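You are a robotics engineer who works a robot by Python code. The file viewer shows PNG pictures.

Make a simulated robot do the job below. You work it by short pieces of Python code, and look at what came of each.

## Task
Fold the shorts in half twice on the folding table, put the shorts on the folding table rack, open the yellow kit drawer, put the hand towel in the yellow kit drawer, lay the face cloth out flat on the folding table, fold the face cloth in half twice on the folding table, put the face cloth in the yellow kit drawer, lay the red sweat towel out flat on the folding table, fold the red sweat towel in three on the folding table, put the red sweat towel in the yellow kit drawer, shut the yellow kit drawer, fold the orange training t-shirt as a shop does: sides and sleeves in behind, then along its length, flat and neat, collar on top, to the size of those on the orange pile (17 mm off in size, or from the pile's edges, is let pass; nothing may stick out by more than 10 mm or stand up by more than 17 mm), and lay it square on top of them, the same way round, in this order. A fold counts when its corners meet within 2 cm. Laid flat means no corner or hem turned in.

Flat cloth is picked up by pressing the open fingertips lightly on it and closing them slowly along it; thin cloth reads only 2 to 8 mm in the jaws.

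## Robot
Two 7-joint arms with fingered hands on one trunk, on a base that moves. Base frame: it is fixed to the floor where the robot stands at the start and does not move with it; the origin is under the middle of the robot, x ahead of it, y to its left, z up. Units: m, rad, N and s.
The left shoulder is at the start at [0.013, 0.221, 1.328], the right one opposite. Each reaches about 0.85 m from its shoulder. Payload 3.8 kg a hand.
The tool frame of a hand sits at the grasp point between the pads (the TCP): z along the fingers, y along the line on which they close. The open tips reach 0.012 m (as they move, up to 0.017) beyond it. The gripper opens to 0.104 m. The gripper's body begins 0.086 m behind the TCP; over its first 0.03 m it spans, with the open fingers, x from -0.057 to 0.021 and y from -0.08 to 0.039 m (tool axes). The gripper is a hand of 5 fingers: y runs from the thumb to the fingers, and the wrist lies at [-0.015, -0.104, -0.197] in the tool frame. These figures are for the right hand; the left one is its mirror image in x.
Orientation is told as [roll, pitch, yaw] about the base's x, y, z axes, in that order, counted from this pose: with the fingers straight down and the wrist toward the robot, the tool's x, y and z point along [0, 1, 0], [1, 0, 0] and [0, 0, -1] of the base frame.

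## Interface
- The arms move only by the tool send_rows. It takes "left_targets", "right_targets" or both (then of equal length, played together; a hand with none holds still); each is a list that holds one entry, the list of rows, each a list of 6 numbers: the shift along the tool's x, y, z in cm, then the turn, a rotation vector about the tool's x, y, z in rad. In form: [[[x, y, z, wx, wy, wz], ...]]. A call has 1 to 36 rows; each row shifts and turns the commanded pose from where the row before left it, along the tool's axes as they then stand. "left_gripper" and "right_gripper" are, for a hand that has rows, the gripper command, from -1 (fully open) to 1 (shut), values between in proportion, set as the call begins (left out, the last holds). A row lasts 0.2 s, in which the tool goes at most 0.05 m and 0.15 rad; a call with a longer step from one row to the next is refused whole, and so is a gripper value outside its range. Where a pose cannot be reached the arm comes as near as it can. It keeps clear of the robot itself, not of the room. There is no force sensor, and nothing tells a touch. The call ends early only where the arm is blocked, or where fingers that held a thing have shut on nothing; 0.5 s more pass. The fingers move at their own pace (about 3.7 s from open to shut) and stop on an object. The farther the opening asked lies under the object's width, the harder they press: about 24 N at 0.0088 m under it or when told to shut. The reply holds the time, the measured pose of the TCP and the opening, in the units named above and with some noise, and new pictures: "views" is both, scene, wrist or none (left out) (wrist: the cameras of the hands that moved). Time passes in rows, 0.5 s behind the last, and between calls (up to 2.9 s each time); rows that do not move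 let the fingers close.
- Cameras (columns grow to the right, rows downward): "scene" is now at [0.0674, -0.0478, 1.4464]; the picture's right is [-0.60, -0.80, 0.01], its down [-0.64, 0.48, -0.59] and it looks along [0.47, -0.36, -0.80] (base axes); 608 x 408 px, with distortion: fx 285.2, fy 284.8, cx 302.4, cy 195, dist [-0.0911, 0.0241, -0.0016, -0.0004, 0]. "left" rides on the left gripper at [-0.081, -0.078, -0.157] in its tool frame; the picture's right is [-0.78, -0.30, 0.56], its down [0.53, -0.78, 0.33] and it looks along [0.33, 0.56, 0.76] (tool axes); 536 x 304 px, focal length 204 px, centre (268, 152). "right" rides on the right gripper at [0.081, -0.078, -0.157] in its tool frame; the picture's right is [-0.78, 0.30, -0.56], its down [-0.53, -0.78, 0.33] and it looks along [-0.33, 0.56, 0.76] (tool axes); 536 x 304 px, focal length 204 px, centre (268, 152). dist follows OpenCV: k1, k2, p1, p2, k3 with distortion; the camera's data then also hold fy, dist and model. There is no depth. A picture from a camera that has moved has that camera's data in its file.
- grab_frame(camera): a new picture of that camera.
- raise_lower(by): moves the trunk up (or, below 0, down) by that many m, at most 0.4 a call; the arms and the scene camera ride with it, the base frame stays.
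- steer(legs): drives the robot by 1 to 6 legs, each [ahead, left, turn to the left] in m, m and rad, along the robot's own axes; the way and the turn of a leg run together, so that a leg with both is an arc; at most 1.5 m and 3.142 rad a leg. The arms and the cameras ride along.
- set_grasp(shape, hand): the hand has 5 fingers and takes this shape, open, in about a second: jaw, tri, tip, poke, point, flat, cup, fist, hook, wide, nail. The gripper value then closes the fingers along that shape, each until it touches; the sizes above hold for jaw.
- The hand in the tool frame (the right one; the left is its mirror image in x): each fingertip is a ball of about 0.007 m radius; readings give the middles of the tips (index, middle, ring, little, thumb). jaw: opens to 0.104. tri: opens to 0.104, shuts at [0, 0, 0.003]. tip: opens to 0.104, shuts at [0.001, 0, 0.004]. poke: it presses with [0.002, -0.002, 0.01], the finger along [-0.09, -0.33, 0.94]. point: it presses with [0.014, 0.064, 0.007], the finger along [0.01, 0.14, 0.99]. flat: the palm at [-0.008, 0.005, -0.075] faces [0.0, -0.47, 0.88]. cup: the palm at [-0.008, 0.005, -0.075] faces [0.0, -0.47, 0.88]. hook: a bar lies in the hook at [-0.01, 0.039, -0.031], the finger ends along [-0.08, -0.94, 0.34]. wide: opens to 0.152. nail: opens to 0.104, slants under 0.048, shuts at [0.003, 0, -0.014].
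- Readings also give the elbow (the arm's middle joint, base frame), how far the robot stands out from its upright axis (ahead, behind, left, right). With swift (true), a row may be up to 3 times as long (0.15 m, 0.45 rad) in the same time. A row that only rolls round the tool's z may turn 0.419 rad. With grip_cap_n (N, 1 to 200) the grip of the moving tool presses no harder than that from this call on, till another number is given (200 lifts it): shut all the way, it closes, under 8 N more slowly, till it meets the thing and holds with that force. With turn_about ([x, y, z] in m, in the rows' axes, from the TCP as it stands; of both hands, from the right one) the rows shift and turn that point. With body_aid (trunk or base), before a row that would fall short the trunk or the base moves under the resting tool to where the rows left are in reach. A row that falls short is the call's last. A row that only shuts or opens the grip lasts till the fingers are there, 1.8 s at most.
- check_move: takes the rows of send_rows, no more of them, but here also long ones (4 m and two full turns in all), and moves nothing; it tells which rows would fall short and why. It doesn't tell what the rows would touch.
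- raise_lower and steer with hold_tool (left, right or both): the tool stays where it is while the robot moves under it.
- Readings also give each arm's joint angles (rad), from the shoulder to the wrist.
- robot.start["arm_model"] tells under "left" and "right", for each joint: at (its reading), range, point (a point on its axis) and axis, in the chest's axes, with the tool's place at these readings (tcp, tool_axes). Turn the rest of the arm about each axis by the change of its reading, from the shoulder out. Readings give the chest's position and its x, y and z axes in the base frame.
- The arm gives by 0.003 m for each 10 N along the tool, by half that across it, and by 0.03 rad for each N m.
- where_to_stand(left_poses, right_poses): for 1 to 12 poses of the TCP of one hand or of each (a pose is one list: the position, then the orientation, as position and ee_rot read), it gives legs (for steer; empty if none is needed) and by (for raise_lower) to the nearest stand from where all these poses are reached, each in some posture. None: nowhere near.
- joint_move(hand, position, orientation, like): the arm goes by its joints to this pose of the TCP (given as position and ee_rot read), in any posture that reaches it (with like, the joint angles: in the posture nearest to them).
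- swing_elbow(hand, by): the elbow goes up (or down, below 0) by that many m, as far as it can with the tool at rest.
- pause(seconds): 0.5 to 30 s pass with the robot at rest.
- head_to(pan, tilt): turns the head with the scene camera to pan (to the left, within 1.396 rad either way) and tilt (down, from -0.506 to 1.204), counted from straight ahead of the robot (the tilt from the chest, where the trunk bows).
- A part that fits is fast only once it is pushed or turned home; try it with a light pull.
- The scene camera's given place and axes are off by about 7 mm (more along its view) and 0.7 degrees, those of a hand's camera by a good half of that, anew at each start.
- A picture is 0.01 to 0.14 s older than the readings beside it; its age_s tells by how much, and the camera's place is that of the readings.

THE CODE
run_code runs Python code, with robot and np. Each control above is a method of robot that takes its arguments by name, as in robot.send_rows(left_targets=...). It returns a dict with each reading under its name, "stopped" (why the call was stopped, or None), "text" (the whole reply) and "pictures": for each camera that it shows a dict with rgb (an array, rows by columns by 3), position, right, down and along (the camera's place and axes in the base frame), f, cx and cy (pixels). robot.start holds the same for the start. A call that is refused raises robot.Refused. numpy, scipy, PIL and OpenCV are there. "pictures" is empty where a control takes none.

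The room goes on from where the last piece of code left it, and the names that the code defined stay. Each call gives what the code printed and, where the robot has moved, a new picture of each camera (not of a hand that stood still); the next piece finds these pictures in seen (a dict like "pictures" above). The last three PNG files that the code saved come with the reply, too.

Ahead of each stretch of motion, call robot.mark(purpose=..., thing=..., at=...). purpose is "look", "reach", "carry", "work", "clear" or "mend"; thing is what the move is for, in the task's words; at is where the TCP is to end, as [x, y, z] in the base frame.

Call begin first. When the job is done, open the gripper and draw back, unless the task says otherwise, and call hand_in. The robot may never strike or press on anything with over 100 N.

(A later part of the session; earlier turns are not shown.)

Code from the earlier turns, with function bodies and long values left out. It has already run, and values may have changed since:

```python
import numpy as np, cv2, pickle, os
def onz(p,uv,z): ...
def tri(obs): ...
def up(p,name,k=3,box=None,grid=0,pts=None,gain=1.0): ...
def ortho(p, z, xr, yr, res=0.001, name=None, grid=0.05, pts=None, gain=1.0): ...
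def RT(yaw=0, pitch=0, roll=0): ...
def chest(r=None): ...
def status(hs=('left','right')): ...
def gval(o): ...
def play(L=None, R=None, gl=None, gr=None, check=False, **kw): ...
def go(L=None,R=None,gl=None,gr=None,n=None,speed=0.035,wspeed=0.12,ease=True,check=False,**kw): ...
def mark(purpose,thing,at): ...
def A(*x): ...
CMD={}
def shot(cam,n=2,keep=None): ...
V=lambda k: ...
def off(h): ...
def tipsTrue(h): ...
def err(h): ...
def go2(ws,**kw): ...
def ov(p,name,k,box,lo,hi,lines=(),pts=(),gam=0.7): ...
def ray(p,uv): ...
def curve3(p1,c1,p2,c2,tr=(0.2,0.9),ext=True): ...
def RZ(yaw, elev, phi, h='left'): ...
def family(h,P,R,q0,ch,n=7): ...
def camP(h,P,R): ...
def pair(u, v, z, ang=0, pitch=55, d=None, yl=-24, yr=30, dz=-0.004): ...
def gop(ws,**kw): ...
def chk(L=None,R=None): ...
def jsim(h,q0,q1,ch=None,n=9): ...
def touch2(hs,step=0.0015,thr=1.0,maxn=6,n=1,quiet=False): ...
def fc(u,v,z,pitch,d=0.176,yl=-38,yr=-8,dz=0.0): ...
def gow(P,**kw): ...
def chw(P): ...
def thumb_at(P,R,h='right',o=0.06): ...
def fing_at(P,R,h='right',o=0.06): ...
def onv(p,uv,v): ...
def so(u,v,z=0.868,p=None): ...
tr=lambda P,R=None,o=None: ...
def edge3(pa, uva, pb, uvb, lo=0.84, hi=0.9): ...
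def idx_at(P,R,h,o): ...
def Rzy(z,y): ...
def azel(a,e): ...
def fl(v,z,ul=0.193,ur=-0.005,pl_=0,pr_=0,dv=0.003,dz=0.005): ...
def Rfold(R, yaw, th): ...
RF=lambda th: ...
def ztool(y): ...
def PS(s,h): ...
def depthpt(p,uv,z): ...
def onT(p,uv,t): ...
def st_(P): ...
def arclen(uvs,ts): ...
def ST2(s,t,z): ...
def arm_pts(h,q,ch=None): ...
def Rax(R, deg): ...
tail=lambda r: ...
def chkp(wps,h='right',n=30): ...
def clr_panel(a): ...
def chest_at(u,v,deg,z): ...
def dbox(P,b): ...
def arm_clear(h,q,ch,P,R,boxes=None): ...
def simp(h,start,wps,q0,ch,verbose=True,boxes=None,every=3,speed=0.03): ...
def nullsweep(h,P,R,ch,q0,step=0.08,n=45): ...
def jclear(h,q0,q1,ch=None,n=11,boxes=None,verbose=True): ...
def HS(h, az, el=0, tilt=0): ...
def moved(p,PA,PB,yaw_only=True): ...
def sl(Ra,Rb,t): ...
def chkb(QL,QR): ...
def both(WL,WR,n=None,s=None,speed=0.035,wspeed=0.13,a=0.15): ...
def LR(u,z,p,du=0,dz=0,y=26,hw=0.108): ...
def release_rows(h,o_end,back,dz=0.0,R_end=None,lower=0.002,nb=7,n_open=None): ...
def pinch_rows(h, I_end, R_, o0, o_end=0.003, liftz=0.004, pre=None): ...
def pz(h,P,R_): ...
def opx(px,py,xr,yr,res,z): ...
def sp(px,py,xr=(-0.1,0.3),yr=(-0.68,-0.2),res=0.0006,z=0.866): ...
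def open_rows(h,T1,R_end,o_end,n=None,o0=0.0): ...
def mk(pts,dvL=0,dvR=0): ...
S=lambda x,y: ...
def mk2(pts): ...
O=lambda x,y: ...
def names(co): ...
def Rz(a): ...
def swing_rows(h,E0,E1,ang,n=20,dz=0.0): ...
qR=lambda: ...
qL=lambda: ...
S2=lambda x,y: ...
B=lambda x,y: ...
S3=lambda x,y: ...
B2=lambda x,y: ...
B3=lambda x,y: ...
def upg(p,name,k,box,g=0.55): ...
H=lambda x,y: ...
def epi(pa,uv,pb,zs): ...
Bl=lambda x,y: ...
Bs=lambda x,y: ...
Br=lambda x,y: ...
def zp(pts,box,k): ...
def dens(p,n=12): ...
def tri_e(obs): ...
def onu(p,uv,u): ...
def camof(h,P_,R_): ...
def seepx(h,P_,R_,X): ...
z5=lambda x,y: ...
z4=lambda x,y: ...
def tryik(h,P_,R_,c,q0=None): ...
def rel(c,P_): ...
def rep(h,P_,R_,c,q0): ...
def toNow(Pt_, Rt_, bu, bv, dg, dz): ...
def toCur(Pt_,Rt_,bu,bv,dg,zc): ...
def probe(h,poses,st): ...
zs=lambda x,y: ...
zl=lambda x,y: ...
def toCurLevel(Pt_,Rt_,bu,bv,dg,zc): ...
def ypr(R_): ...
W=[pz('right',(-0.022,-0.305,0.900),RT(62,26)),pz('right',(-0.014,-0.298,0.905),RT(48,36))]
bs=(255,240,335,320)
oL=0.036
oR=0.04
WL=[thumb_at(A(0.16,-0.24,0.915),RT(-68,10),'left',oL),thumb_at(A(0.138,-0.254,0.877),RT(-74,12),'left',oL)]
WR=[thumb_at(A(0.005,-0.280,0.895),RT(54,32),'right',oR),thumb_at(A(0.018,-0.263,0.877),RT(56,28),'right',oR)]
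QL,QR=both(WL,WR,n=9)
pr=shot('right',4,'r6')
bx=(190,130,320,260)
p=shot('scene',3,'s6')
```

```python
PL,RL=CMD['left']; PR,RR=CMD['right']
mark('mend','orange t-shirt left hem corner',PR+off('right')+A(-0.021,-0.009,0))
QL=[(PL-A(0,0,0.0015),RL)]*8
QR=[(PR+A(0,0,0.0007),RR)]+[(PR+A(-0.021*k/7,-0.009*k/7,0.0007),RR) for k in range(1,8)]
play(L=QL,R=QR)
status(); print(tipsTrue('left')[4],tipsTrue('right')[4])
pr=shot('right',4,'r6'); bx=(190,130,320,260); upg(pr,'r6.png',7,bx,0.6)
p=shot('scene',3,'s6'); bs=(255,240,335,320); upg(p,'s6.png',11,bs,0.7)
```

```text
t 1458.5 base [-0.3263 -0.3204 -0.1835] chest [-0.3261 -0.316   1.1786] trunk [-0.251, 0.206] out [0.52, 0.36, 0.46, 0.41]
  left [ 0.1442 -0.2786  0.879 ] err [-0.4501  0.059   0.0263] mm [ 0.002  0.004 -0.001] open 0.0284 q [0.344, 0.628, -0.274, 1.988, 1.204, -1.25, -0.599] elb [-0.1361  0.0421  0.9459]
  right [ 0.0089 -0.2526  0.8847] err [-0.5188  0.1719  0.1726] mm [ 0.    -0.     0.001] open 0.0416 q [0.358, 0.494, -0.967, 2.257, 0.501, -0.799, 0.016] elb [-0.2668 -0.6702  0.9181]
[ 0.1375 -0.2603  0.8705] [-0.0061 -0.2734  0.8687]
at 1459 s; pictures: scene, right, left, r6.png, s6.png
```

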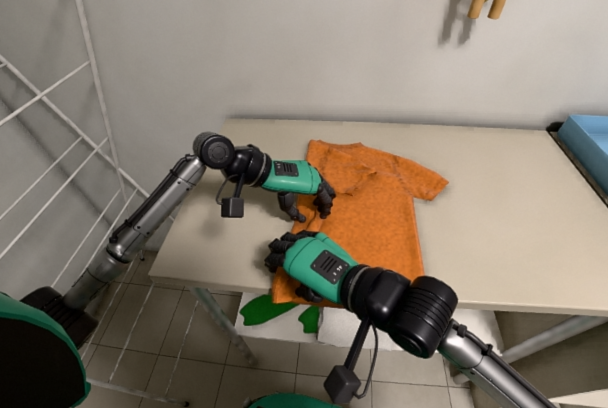

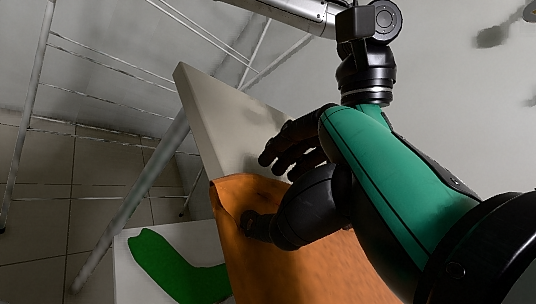

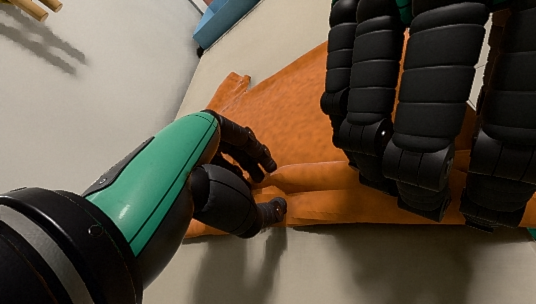

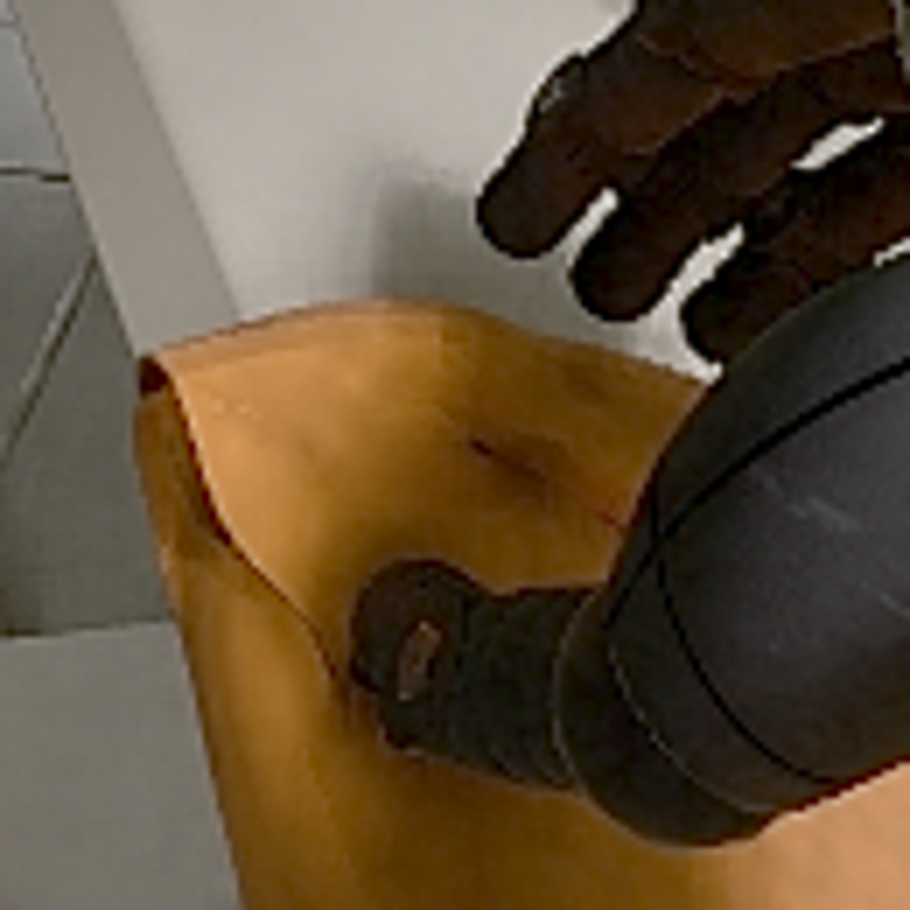

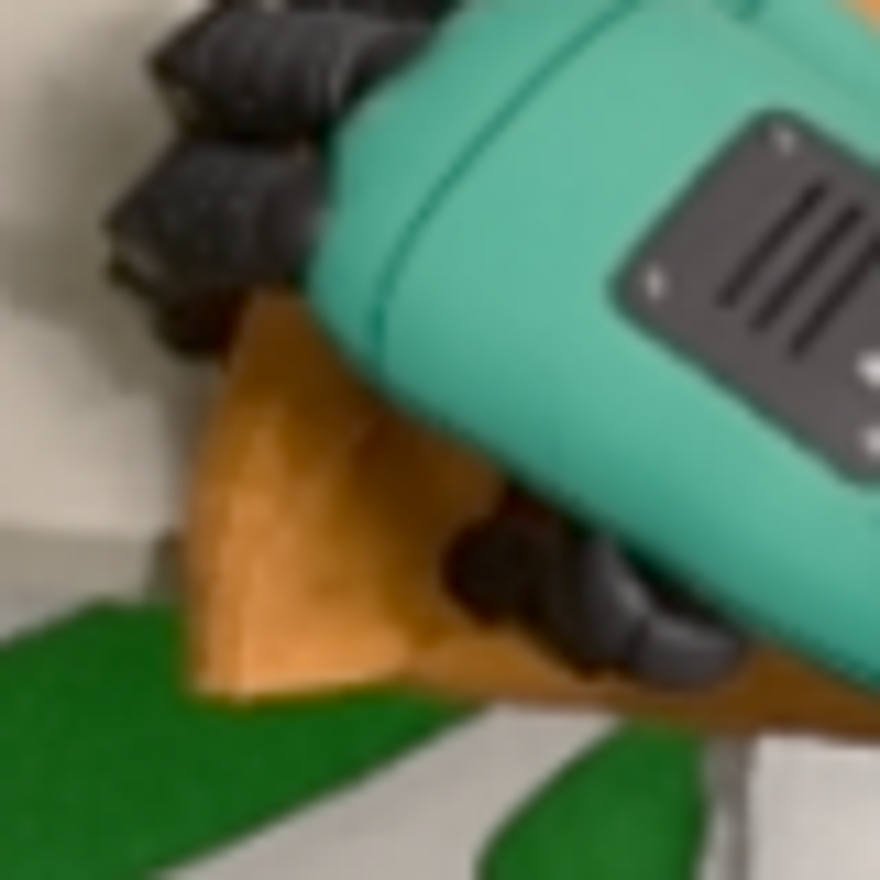

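```python
mark('clear','orange t-shirt left hem corner',(-0.005,-0.30,0.91))
PL,RL=CMD['left']; PR,RR=CMD['right']
WL=[(PL+A(0,0,0.015),RL),(PL+A(0.02,0.045,0.05),RT(-70,10))]
WR=[(PR+A(0,0,0.015),RR),pz('right',(-0.008,-0.305,0.908),RT(52,32))]
QL,QR=both(WL,WR,n=7)
if chkb(QL,QR): play(L=QL,R=QR)
status()
pr=shot('right',4,'r6'); bx=(180,120,320,260); upg(pr,'r6.png',7,bx,0.6)
p=shot('scene',4,'s6'); bs=(245,170,375,320); upg(p,'s6.png',6,bs,0.8)
pl=shot('left',2,'l3'); up(pl,'l3.png',2)
```

```text
left max step 1.66 0.016
right max step 1.77 0.021
['every row is in reach']
t 1460.8 base [-0.3263 -0.3204 -0.1835] chest [-0.3254 -0.3161  1.1785] trunk [-0.251, 0.206] out [0.54, 0.36, 0.48, 0.46]
  left [ 0.165  -0.2339  0.9279] err [ 0.3224 -0.3185 -1.0737] mm [-0.002  0.007 -0.006] open 0.0358 q [0.417, 0.707, -0.176, 1.993, 1.285, -1.353, -0.527] elb [-0.1196  0.0603  0.9679]
  right [-0.0093 -0.3049  0.9079] err [-0.2718  0.0623  0.7224] mm [-0.001 -0.001  0.003] open 0.04 q [0.22, 0.707, -0.841, 2.44, 0.496, -0.686, 0.07] elb [-0.3128 -0.7192  0.941 ]
at 1461 s; pictures: scene, right, left, r6.png, s6.png, l3.png
```

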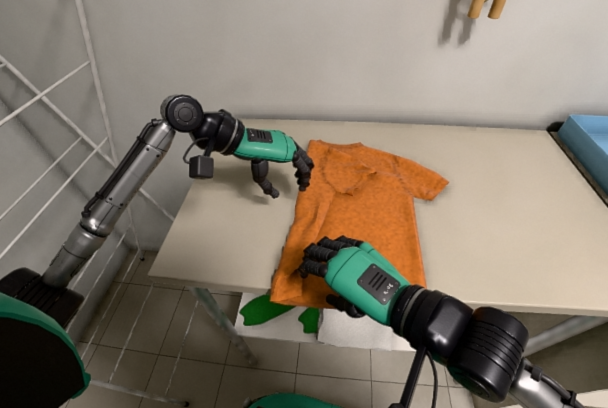

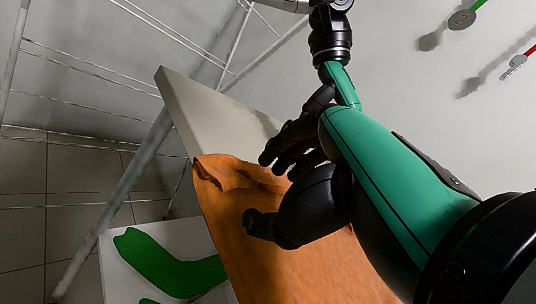

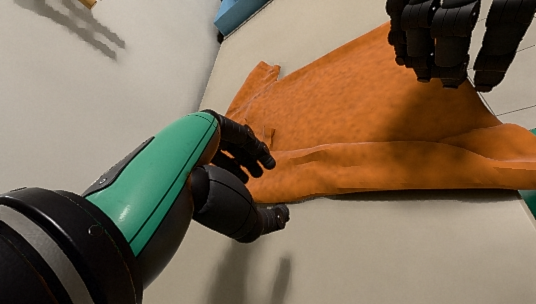

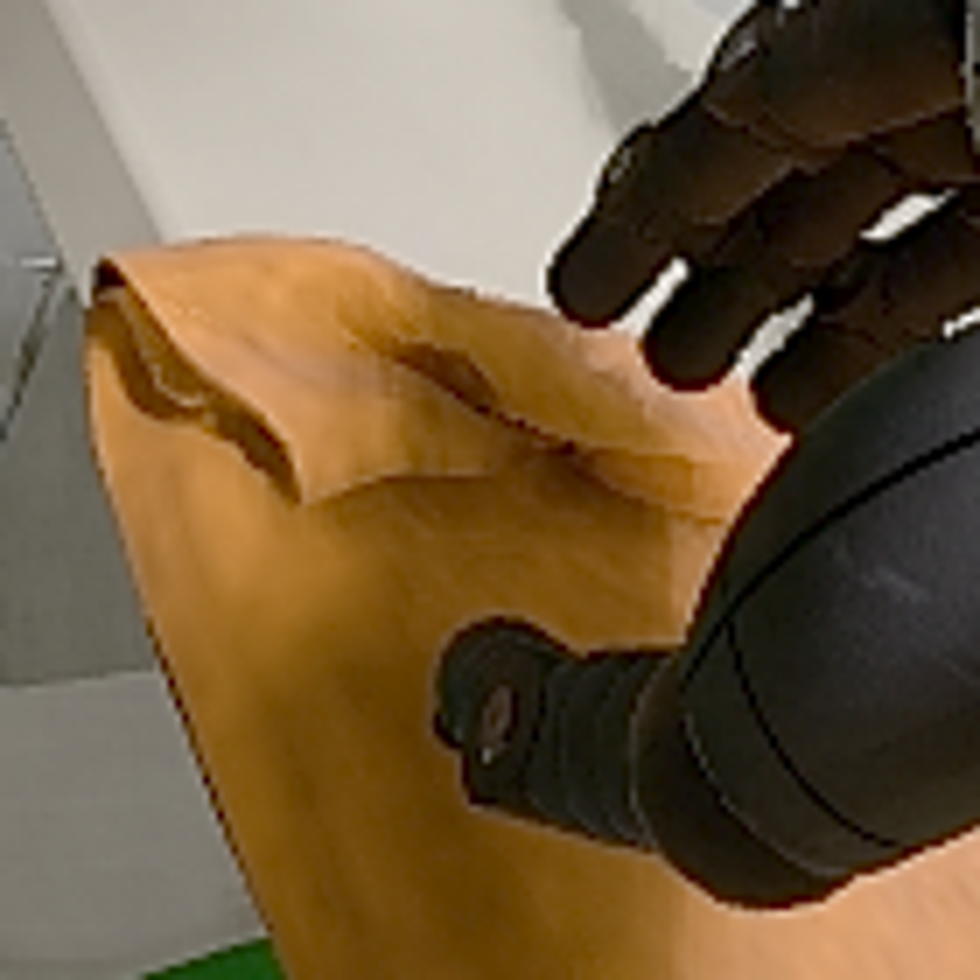

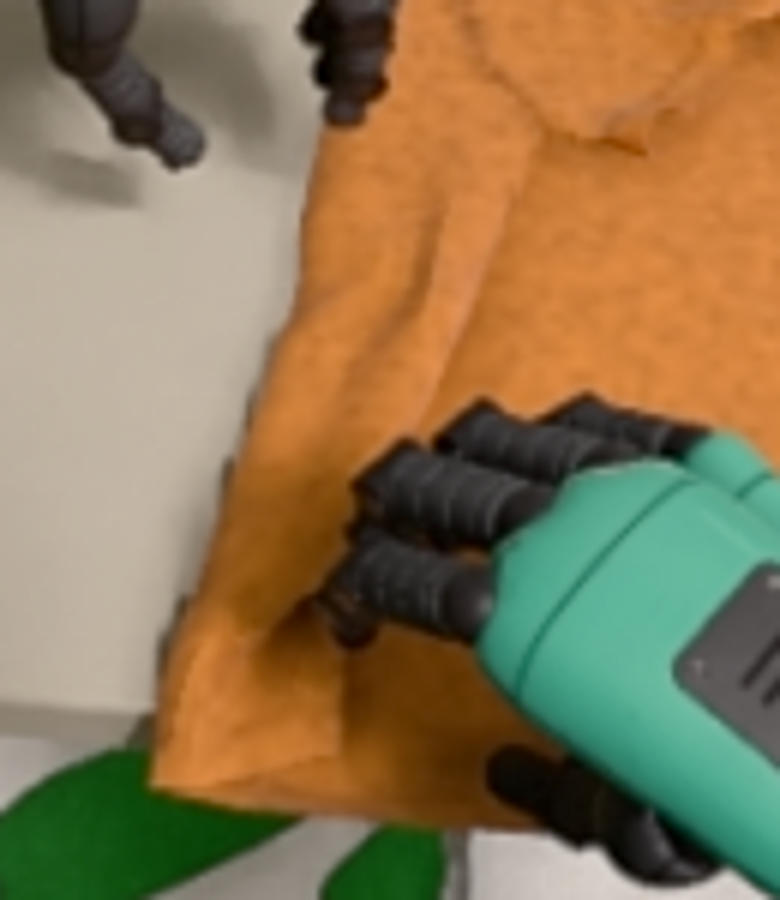

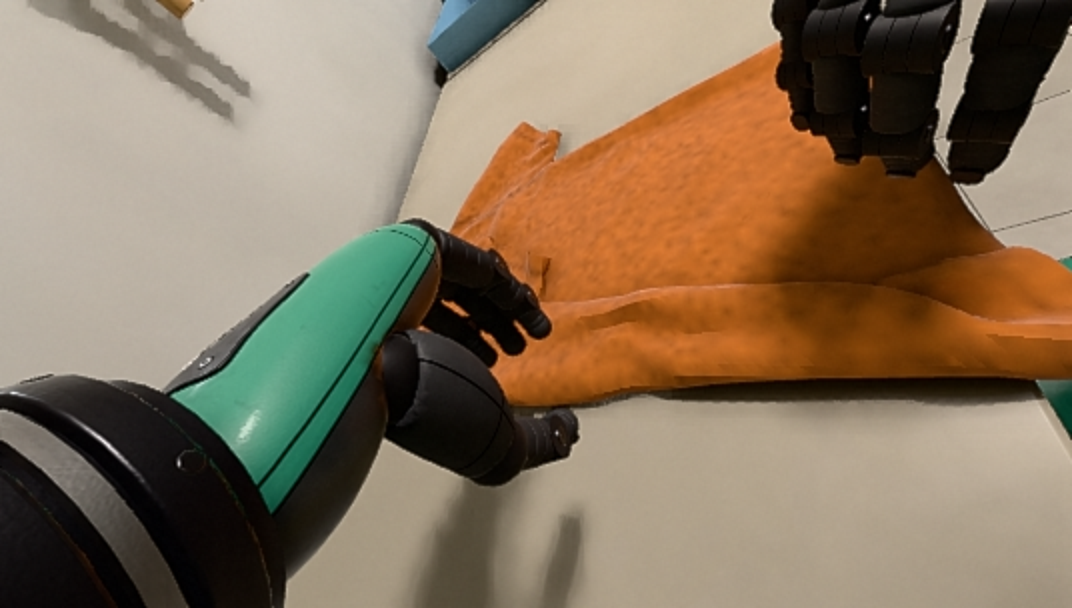

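```python
a=zp([(302,503),(102,265),(385,478)],bx,7); b=zp([(341,752),(157,782),(343,690)],bs,6)
for n,x,y in zip('corner apex seam'.split(),a,b): print(n,tri([(pr,x),(p,y)]))
c=chest()
for yaw,pit in [(45,45),(45,55),(55,45),(55,55),(65,45)]:
    for Pq in [(-0.022,-0.292,0.862),(-0.005,-0.272,0.866),(-0.02,-0.295,0.875)]:
        P_,R_=thumb_at(A(*Pq),RT(yaw,pit),'right',0.02)
        print('R',yaw,pit,rep('right',P_,R_,c,qR()))
```

```text
corner (array([-0.0089, -0.2772,  0.8658]), [array([-0.1, -0. ]), array([ 0.1, -0. ])])
apex (array([-0.0212, -0.2285,  0.8627]), [array([0.5, 0.2]), array([-0.2,  0.3])])
seam (array([ 0.007 , -0.2758,  0.8691]), [array([0.3, 0.2]), array([-0.2,  0.1])])
R 45 45 [-0.11, 0.6, -0.82, 2.32, 0.14, -0.28, 0.08] e0.000 elb[0.03, -0.37, -0.25] wr[0.22, -0.1, -0.21] cl0.043
R 45 45 [-0.04, 0.51, -0.86, 2.27, 0.13, -0.34, 0.08] e0.000 elb[0.05, -0.34, -0.27] wr[0.23, -0.07, -0.21] cl0.036
R 45 45 [-0.09, 0.61, -0.81, 2.35, 0.15, -0.32, 0.09] e0.000 elb[0.04, -0.37, -0.25] wr[0.22, -0.1, -0.2] cl0.052
R 45 55 [-0.16, 0.62, -0.81, 2.23, 0.18, 0.02, 0.02] e0.000 elb[0.02, -0.37, -0.25] wr[0.21, -0.11, -0.25] cl0.04
R 45 55 [-0.09, 0.54, -0.85, 2.19, 0.16, -0.04, 0.02] e0.000 elb[0.04, -0.35, -0.26] wr[0.23, -0.08, -0.25] cl0.03
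R 45 55 [-0.15, 0.63, -0.8, 2.27, 0.18, -0.02, 0.03] e0.000 elb[0.02, -0.38, -0.25] wr[0.22, -0.11, -0.24] cl0.047
R 55 45 [0.17, 0.76, -0.97, 2.28, 0.52, -0.21, -0.07] e0.000 elb[0.09, -0.4, -0.22] wr[0.25, -0.11, -0.21] cl0.036
R 55 45 [0.22, 0.66, -0.98, 2.23, 0.51, -0.26, -0.07] e0.000 elb[0.11, -0.38, -0.24] wr[0.26, -0.09, -0.21] cl0.031
R 55 45 [0.17, 0.77, -0.94, 2.31, 0.54, -0.24, -0.06] e0.000 elb[0.1, -0.41, -0.22] wr[0.25, -0.11, -0.2] cl0.046
R 55 55 [0.2, 0.81, -1.06, 2.19, 0.53, 0.11, -0.08] e0.000 elb[0.1, -0.41, -0.21] wr[0.25, -0.12, -0.25] cl0.031
R 55 55 [0.24, 0.71, -1.06, 2.15, 0.53, 0.05, -0.09] e0.000 elb[0.11, -0.39, -0.23] wr[0.26, -0.1, -0.24] cl0.023
R 55 55 [0.2, 0.82, -1.03, 2.23, 0.54, 0.08, -0.08] e0.000 elb[0.1, -0.42, -0.21] wr[0.25, -0.12, -0.23] cl0.039
R 65 45 [0.66, 0.89, -1.37, 2.21, 1.02, -0.03, -0.31] e0.000 elb[0.17, -0.43, -0.16] wr[0.28, -0.12, -0.21] cl0.03
R 65 45 [0.63, 0.78, -1.29, 2.16, 1.01, -0.11, -0.31] e0.000 elb[0.18, -0.41, -0.18] wr[0.29, -0.1, -0.2] cl0.027
R 65 45 [0.66, 0.9, -1.33, 2.24, 1.06, -0.06, -0.33] e0.000 elb[0.17, -0.43, -0.16] wr[0.28, -0.12, -0.19] cl0.041
at 1461 s; pictures: none, as the robot has not moved
```

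```python
status()
oL=0.036; oR=0.028
WL=[idx_at(A(0.145,-0.258,0.900),RT(-76,3),'left',oL),idx_at(A(0.142,-0.262,0.885),RT(-78,0),'left',oL),idx_at(A(0.142,-0.262,0.876),RT(-78,0),'left',oL)]
WR=[thumb_at(A(-0.023,-0.296,0.878),RT(46,36),'right',oR),thumb_at(A(-0.021,-0.291,0.858),RT(43,36),'right',oR),thumb_at(A(-0.016,-0.285,0.8565),RT(42,30),'right',oR)]
QL,QR=both(WL,WR,n=10)
if chkb(QL,QR):
    mark('mend','orange t-shirt left hem corner',WR[-1][0]+off('right'))
    play(L=QL,R=QR,gr=gval(oR))
    touch2(['left'],step=0.0015,thr=0.9,maxn=5)
status(); print(tipsTrue('left')); print(tipsTrue('right'))
pr=shot('right',4,'r6'); bx=(195,130,325,250); upg(pr,'r6.png',7,bx,0.55)
p=shot('scene',3,'s6'); up(p,'s6.png',4,box=(200,120,420,340))
```

```text
t 1460.8 base [-0.3263 -0.3204 -0.1835] chest [-0.3254 -0.3161  1.1785] trunk [-0.251, 0.206] out [0.54, 0.36, 0.48, 0.46]
  left [ 0.165  -0.2339  0.9279] err [ 0.3224 -0.3185 -1.0737] mm [-0.002  0.007 -0.006] open 0.0358 q [0.417, 0.707, -0.176, 1.993, 1.285, -1.353, -0.527] elb [-0.1196  0.0603  0.9679]
  right [-0.0093 -0.3049  0.9079] err [-0.2718  0.0623  0.7224] mm [-0.001 -0.001  0.003] open 0.04 q [0.22, 0.707, -0.841, 2.44, 0.496, -0.686, 0.07] elb [-0.3128 -0.7192  0.941 ]
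left max step 0.85 0.04
right max step 1.31 0.04
['every row is in reach']
[('l', np.float64(0.8801), np.float64(-1.5))]
[('l', np.float64(0.8786), np.float64(-1.1))]
[('l', np.float64(0.8771), np.float64(-0.6))]
t 1465.1 base [-0.3263 -0.3204 -0.1835] chest [-0.3256 -0.3161  1.1785] trunk [-0.251, 0.206] out [0.52, 0.36, 0.48, 0.4]
  left [ 0.1429 -0.2378  0.8765] err [ 0.2032  0.0682 -0.5862] mm [0.001 0.005 0.001] open 0.036 q [0.459, 0.709, -0.337, 1.951, 1.216, -1.426, -0.595] elb [-0.1124  0.0561  0.9688]
  right [-0.0036 -0.2736  0.8684] err [ 0.067  -0.4307 -0.3723] mm [-0.002  0.005  0.001] open 0.0276 q [0.014, 0.436, -0.869, 2.342, 0.089, -0.773, 0.126] elb [-0.3518 -0.6402  0.9   ]
[[ 0.142  -0.2626  0.8712]
 [ 0.1583 -0.2591  0.8707]
 [ 0.1753 -0.2552  0.874 ]
 [ 0.1904 -0.2552  0.8863]
 [ 0.1373 -0.2117  0.8714]]
[[ 0.0081 -0.2545  0.877 ]
 [ 0.0203 -0.2678  0.8762]
 [ 0.0293 -0.2807  0.8807]
 [ 0.0372 -0.2948  0.8928]
 [-0.0162 -0.2848  0.8561]]
at 1465 s; pictures: scene, right, left, r6.png, s6.png
```

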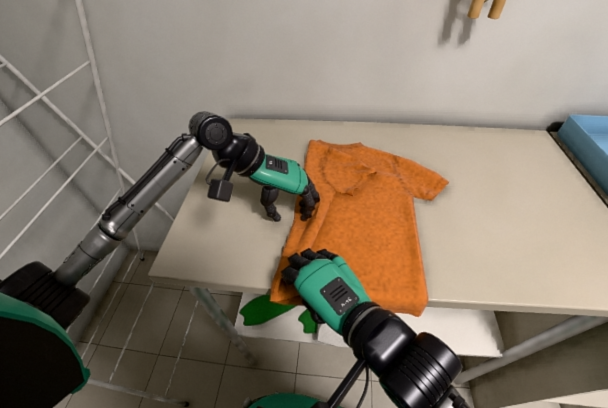

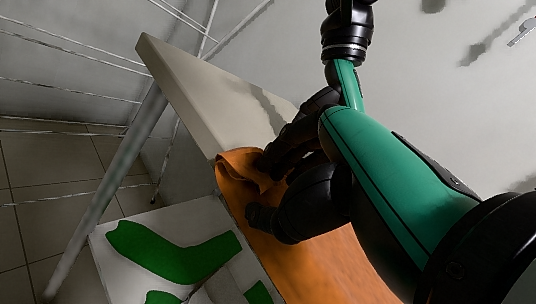

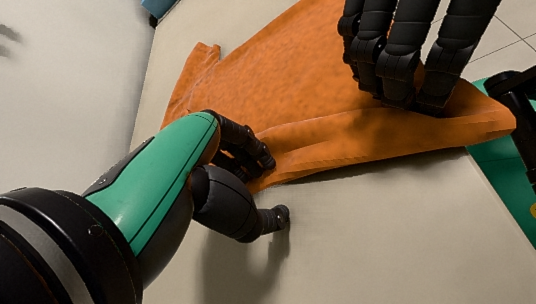

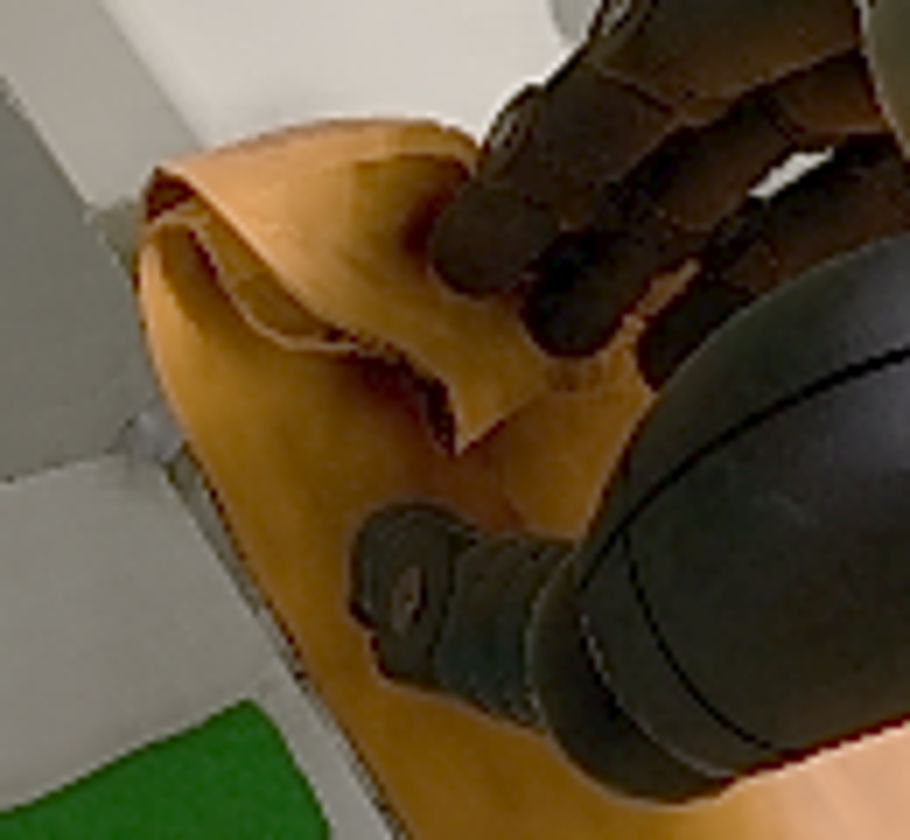

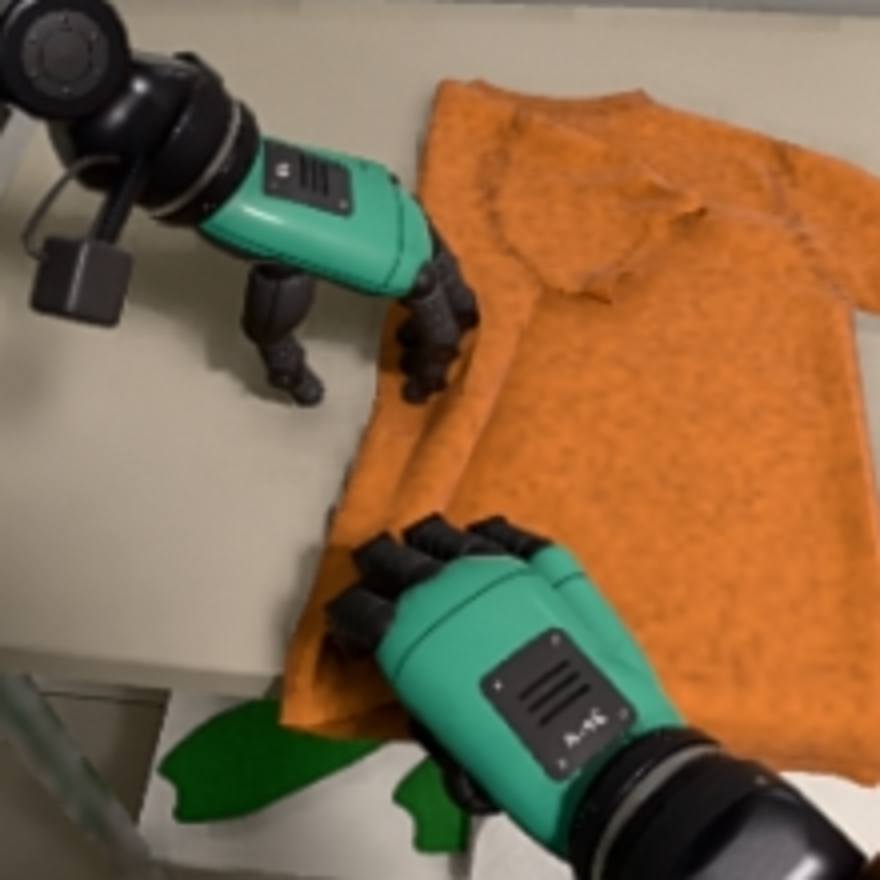

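```python
PL,RL=CMD['left']
mark('mend','orange t-shirt left hem corner',(-0.01,-0.268,0.867))
R0=[thumb_at(A(-0.016,-0.284,0.8565),RT(42,27),'right',0.028),thumb_at(A(-0.0155,-0.283,0.8565),RT(42,24),'right',0.028)]
play(L=[(PL-A(0,0,0.0015),RL)]*2,R=R0)
print(err('left'),err('right')); print(tipsTrue('right')[[0,1,4]])
seq=[(0.0234,26,(-0.0155,-0.280,0.857)),(0.0178,29,(-0.015,-0.277,0.8572)),(0.0122,34,(-0.0145,-0.275,0.8576)),(0.0066,41,(-0.014,-0.273,0.858)),(0.003,47,(-0.014,-0.272,0.859))]
rows=[thumb_at(A(*t),RT(42,pt),'right',o_) for o_,pt,t in seq]; rows+=[rows[-1]]*2
for (o_,pt,t),(P_,R_) in zip(seq,rows): print(np.round(P_+off('right')+R_@A(0.006,(o_+0.016)/2,0.004),4))
play(R=rows,gr=1)
status(('right',)); print(tipsTrue('right')[[0,1,4]])
pr=shot('right',4,'r6'); bx=(195,130,325,250); upg(pr,'r6.png',7,bx,0.55)
p=shot('scene',3,'s6'); up(p,'s6.png',4,box=(200,120,420,340))
```

```text
[ 0.3 -0.8  0.9] [-0.6  0.  -0.3]
[[ 0.0094 -0.2512  0.8726]
 [ 0.0215 -0.2645  0.8718]
 [-0.0163 -0.2829  0.8557]]
[ 0.0073 -0.2514  0.8729]
[ 0.0035 -0.2523  0.8723]
[-0.0005 -0.2543  0.8721]
[-0.0046 -0.2565  0.8717]
[-0.0076 -0.2581  0.8719]
t 1468.0 base [-0.3263 -0.3204 -0.1835] chest [-0.3259 -0.3161  1.1785] trunk [-0.251, 0.206] out [0.52, 0.36, 0.48, 0.41]
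  right [-0.0121 -0.2688  0.8669] err [-0.4462  0.4771  0.5262] mm [ 0.003 -0.002 -0.   ] open 0.0 q [-0.168, 0.501, -0.829, 2.257, -0.03, -0.23, 0.14] elb [-0.4012 -0.6502  0.913 ]
[[-0.0086 -0.2604  0.8693]
 [ 0.0015 -0.272   0.8684]
 [-0.0115 -0.2707  0.8604]]
at 1468 s; pictures: scene, right, r6.png, s6.png
```

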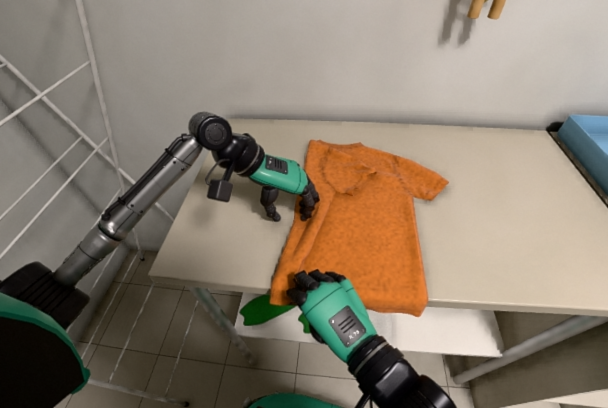

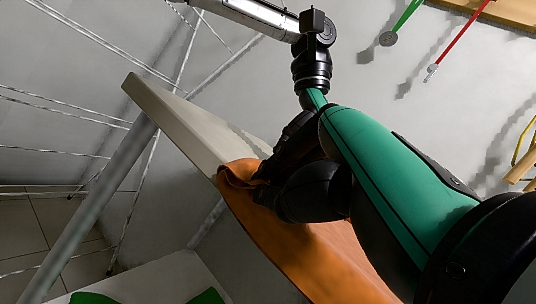

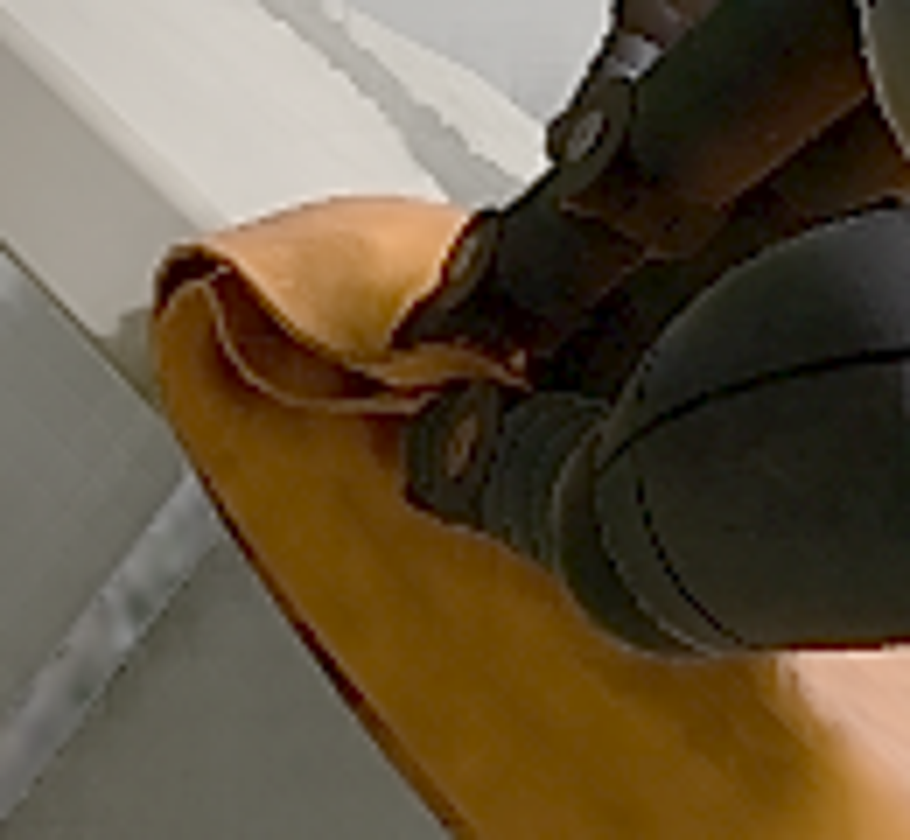

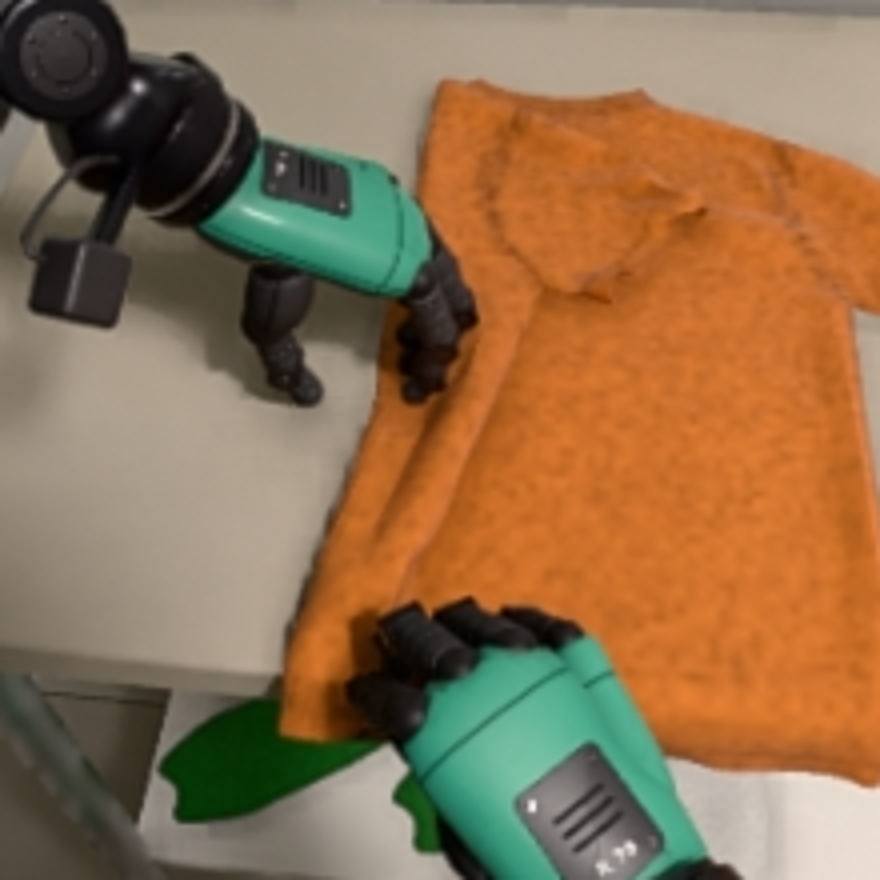

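```python
mark('work','orange t-shirt left hem corner',(-0.017,-0.288,0.877))
PL,RL=CMD['left']
WR=[pz('right',(-0.014,-0.274,0.879),RT(42,47)),pz('right',(-0.017,-0.288,0.879),RT(42,47))]
WL=[(PL+A(0,0,0.012),RL),(PL+A(0.01,0.025,0.035),RT(-74,4))]
QL,QR=both(WL,WR,n=7)
if chkb(QL,QR): play(L=QL,R=QR)
status()
pr=shot('right',4,'r6'); bx=(195,130,325,250); upg(pr,'r6.png',7,bx,0.55)
p=shot('scene',3,'s6'); up(p,'s6.png',4,box=(200,120,420,340))
ortho(p,0.868,(-0.06,0.44),(-0.6,-0.15),0.0006,'o0.png',0.05)
```

```text
left max step 1.02 0.023
right max step 0.77 0.0
['every row is in reach']
t 1469.8 base [-0.3263 -0.3204 -0.1835] chest [-0.3254 -0.3158  1.1785] trunk [-0.251, 0.206] out [0.52, 0.36, 0.5, 0.43]
  left [ 0.1531 -0.2131  0.9092] err [ 0.3306 -0.2929 -1.3862] mm [-0.001  0.003 -0.006] open 0.0356 q [0.421, 0.761, -0.209, 1.979, 1.306, -1.414, -0.583] elb [-0.1199  0.0714  0.9771]
  right [-0.017  -0.2886  0.8771] err [ 0.7283  0.1802 -0.4828] mm [ 0.002 -0.    -0.   ] open 0.0 q [-0.19, 0.578, -0.789, 2.323, -0.002, -0.23, 0.161] elb [-0.4066 -0.6704  0.9239]
at 1470 s; pictures: scene, right, left, r6.png, s6.png, o0.png
```

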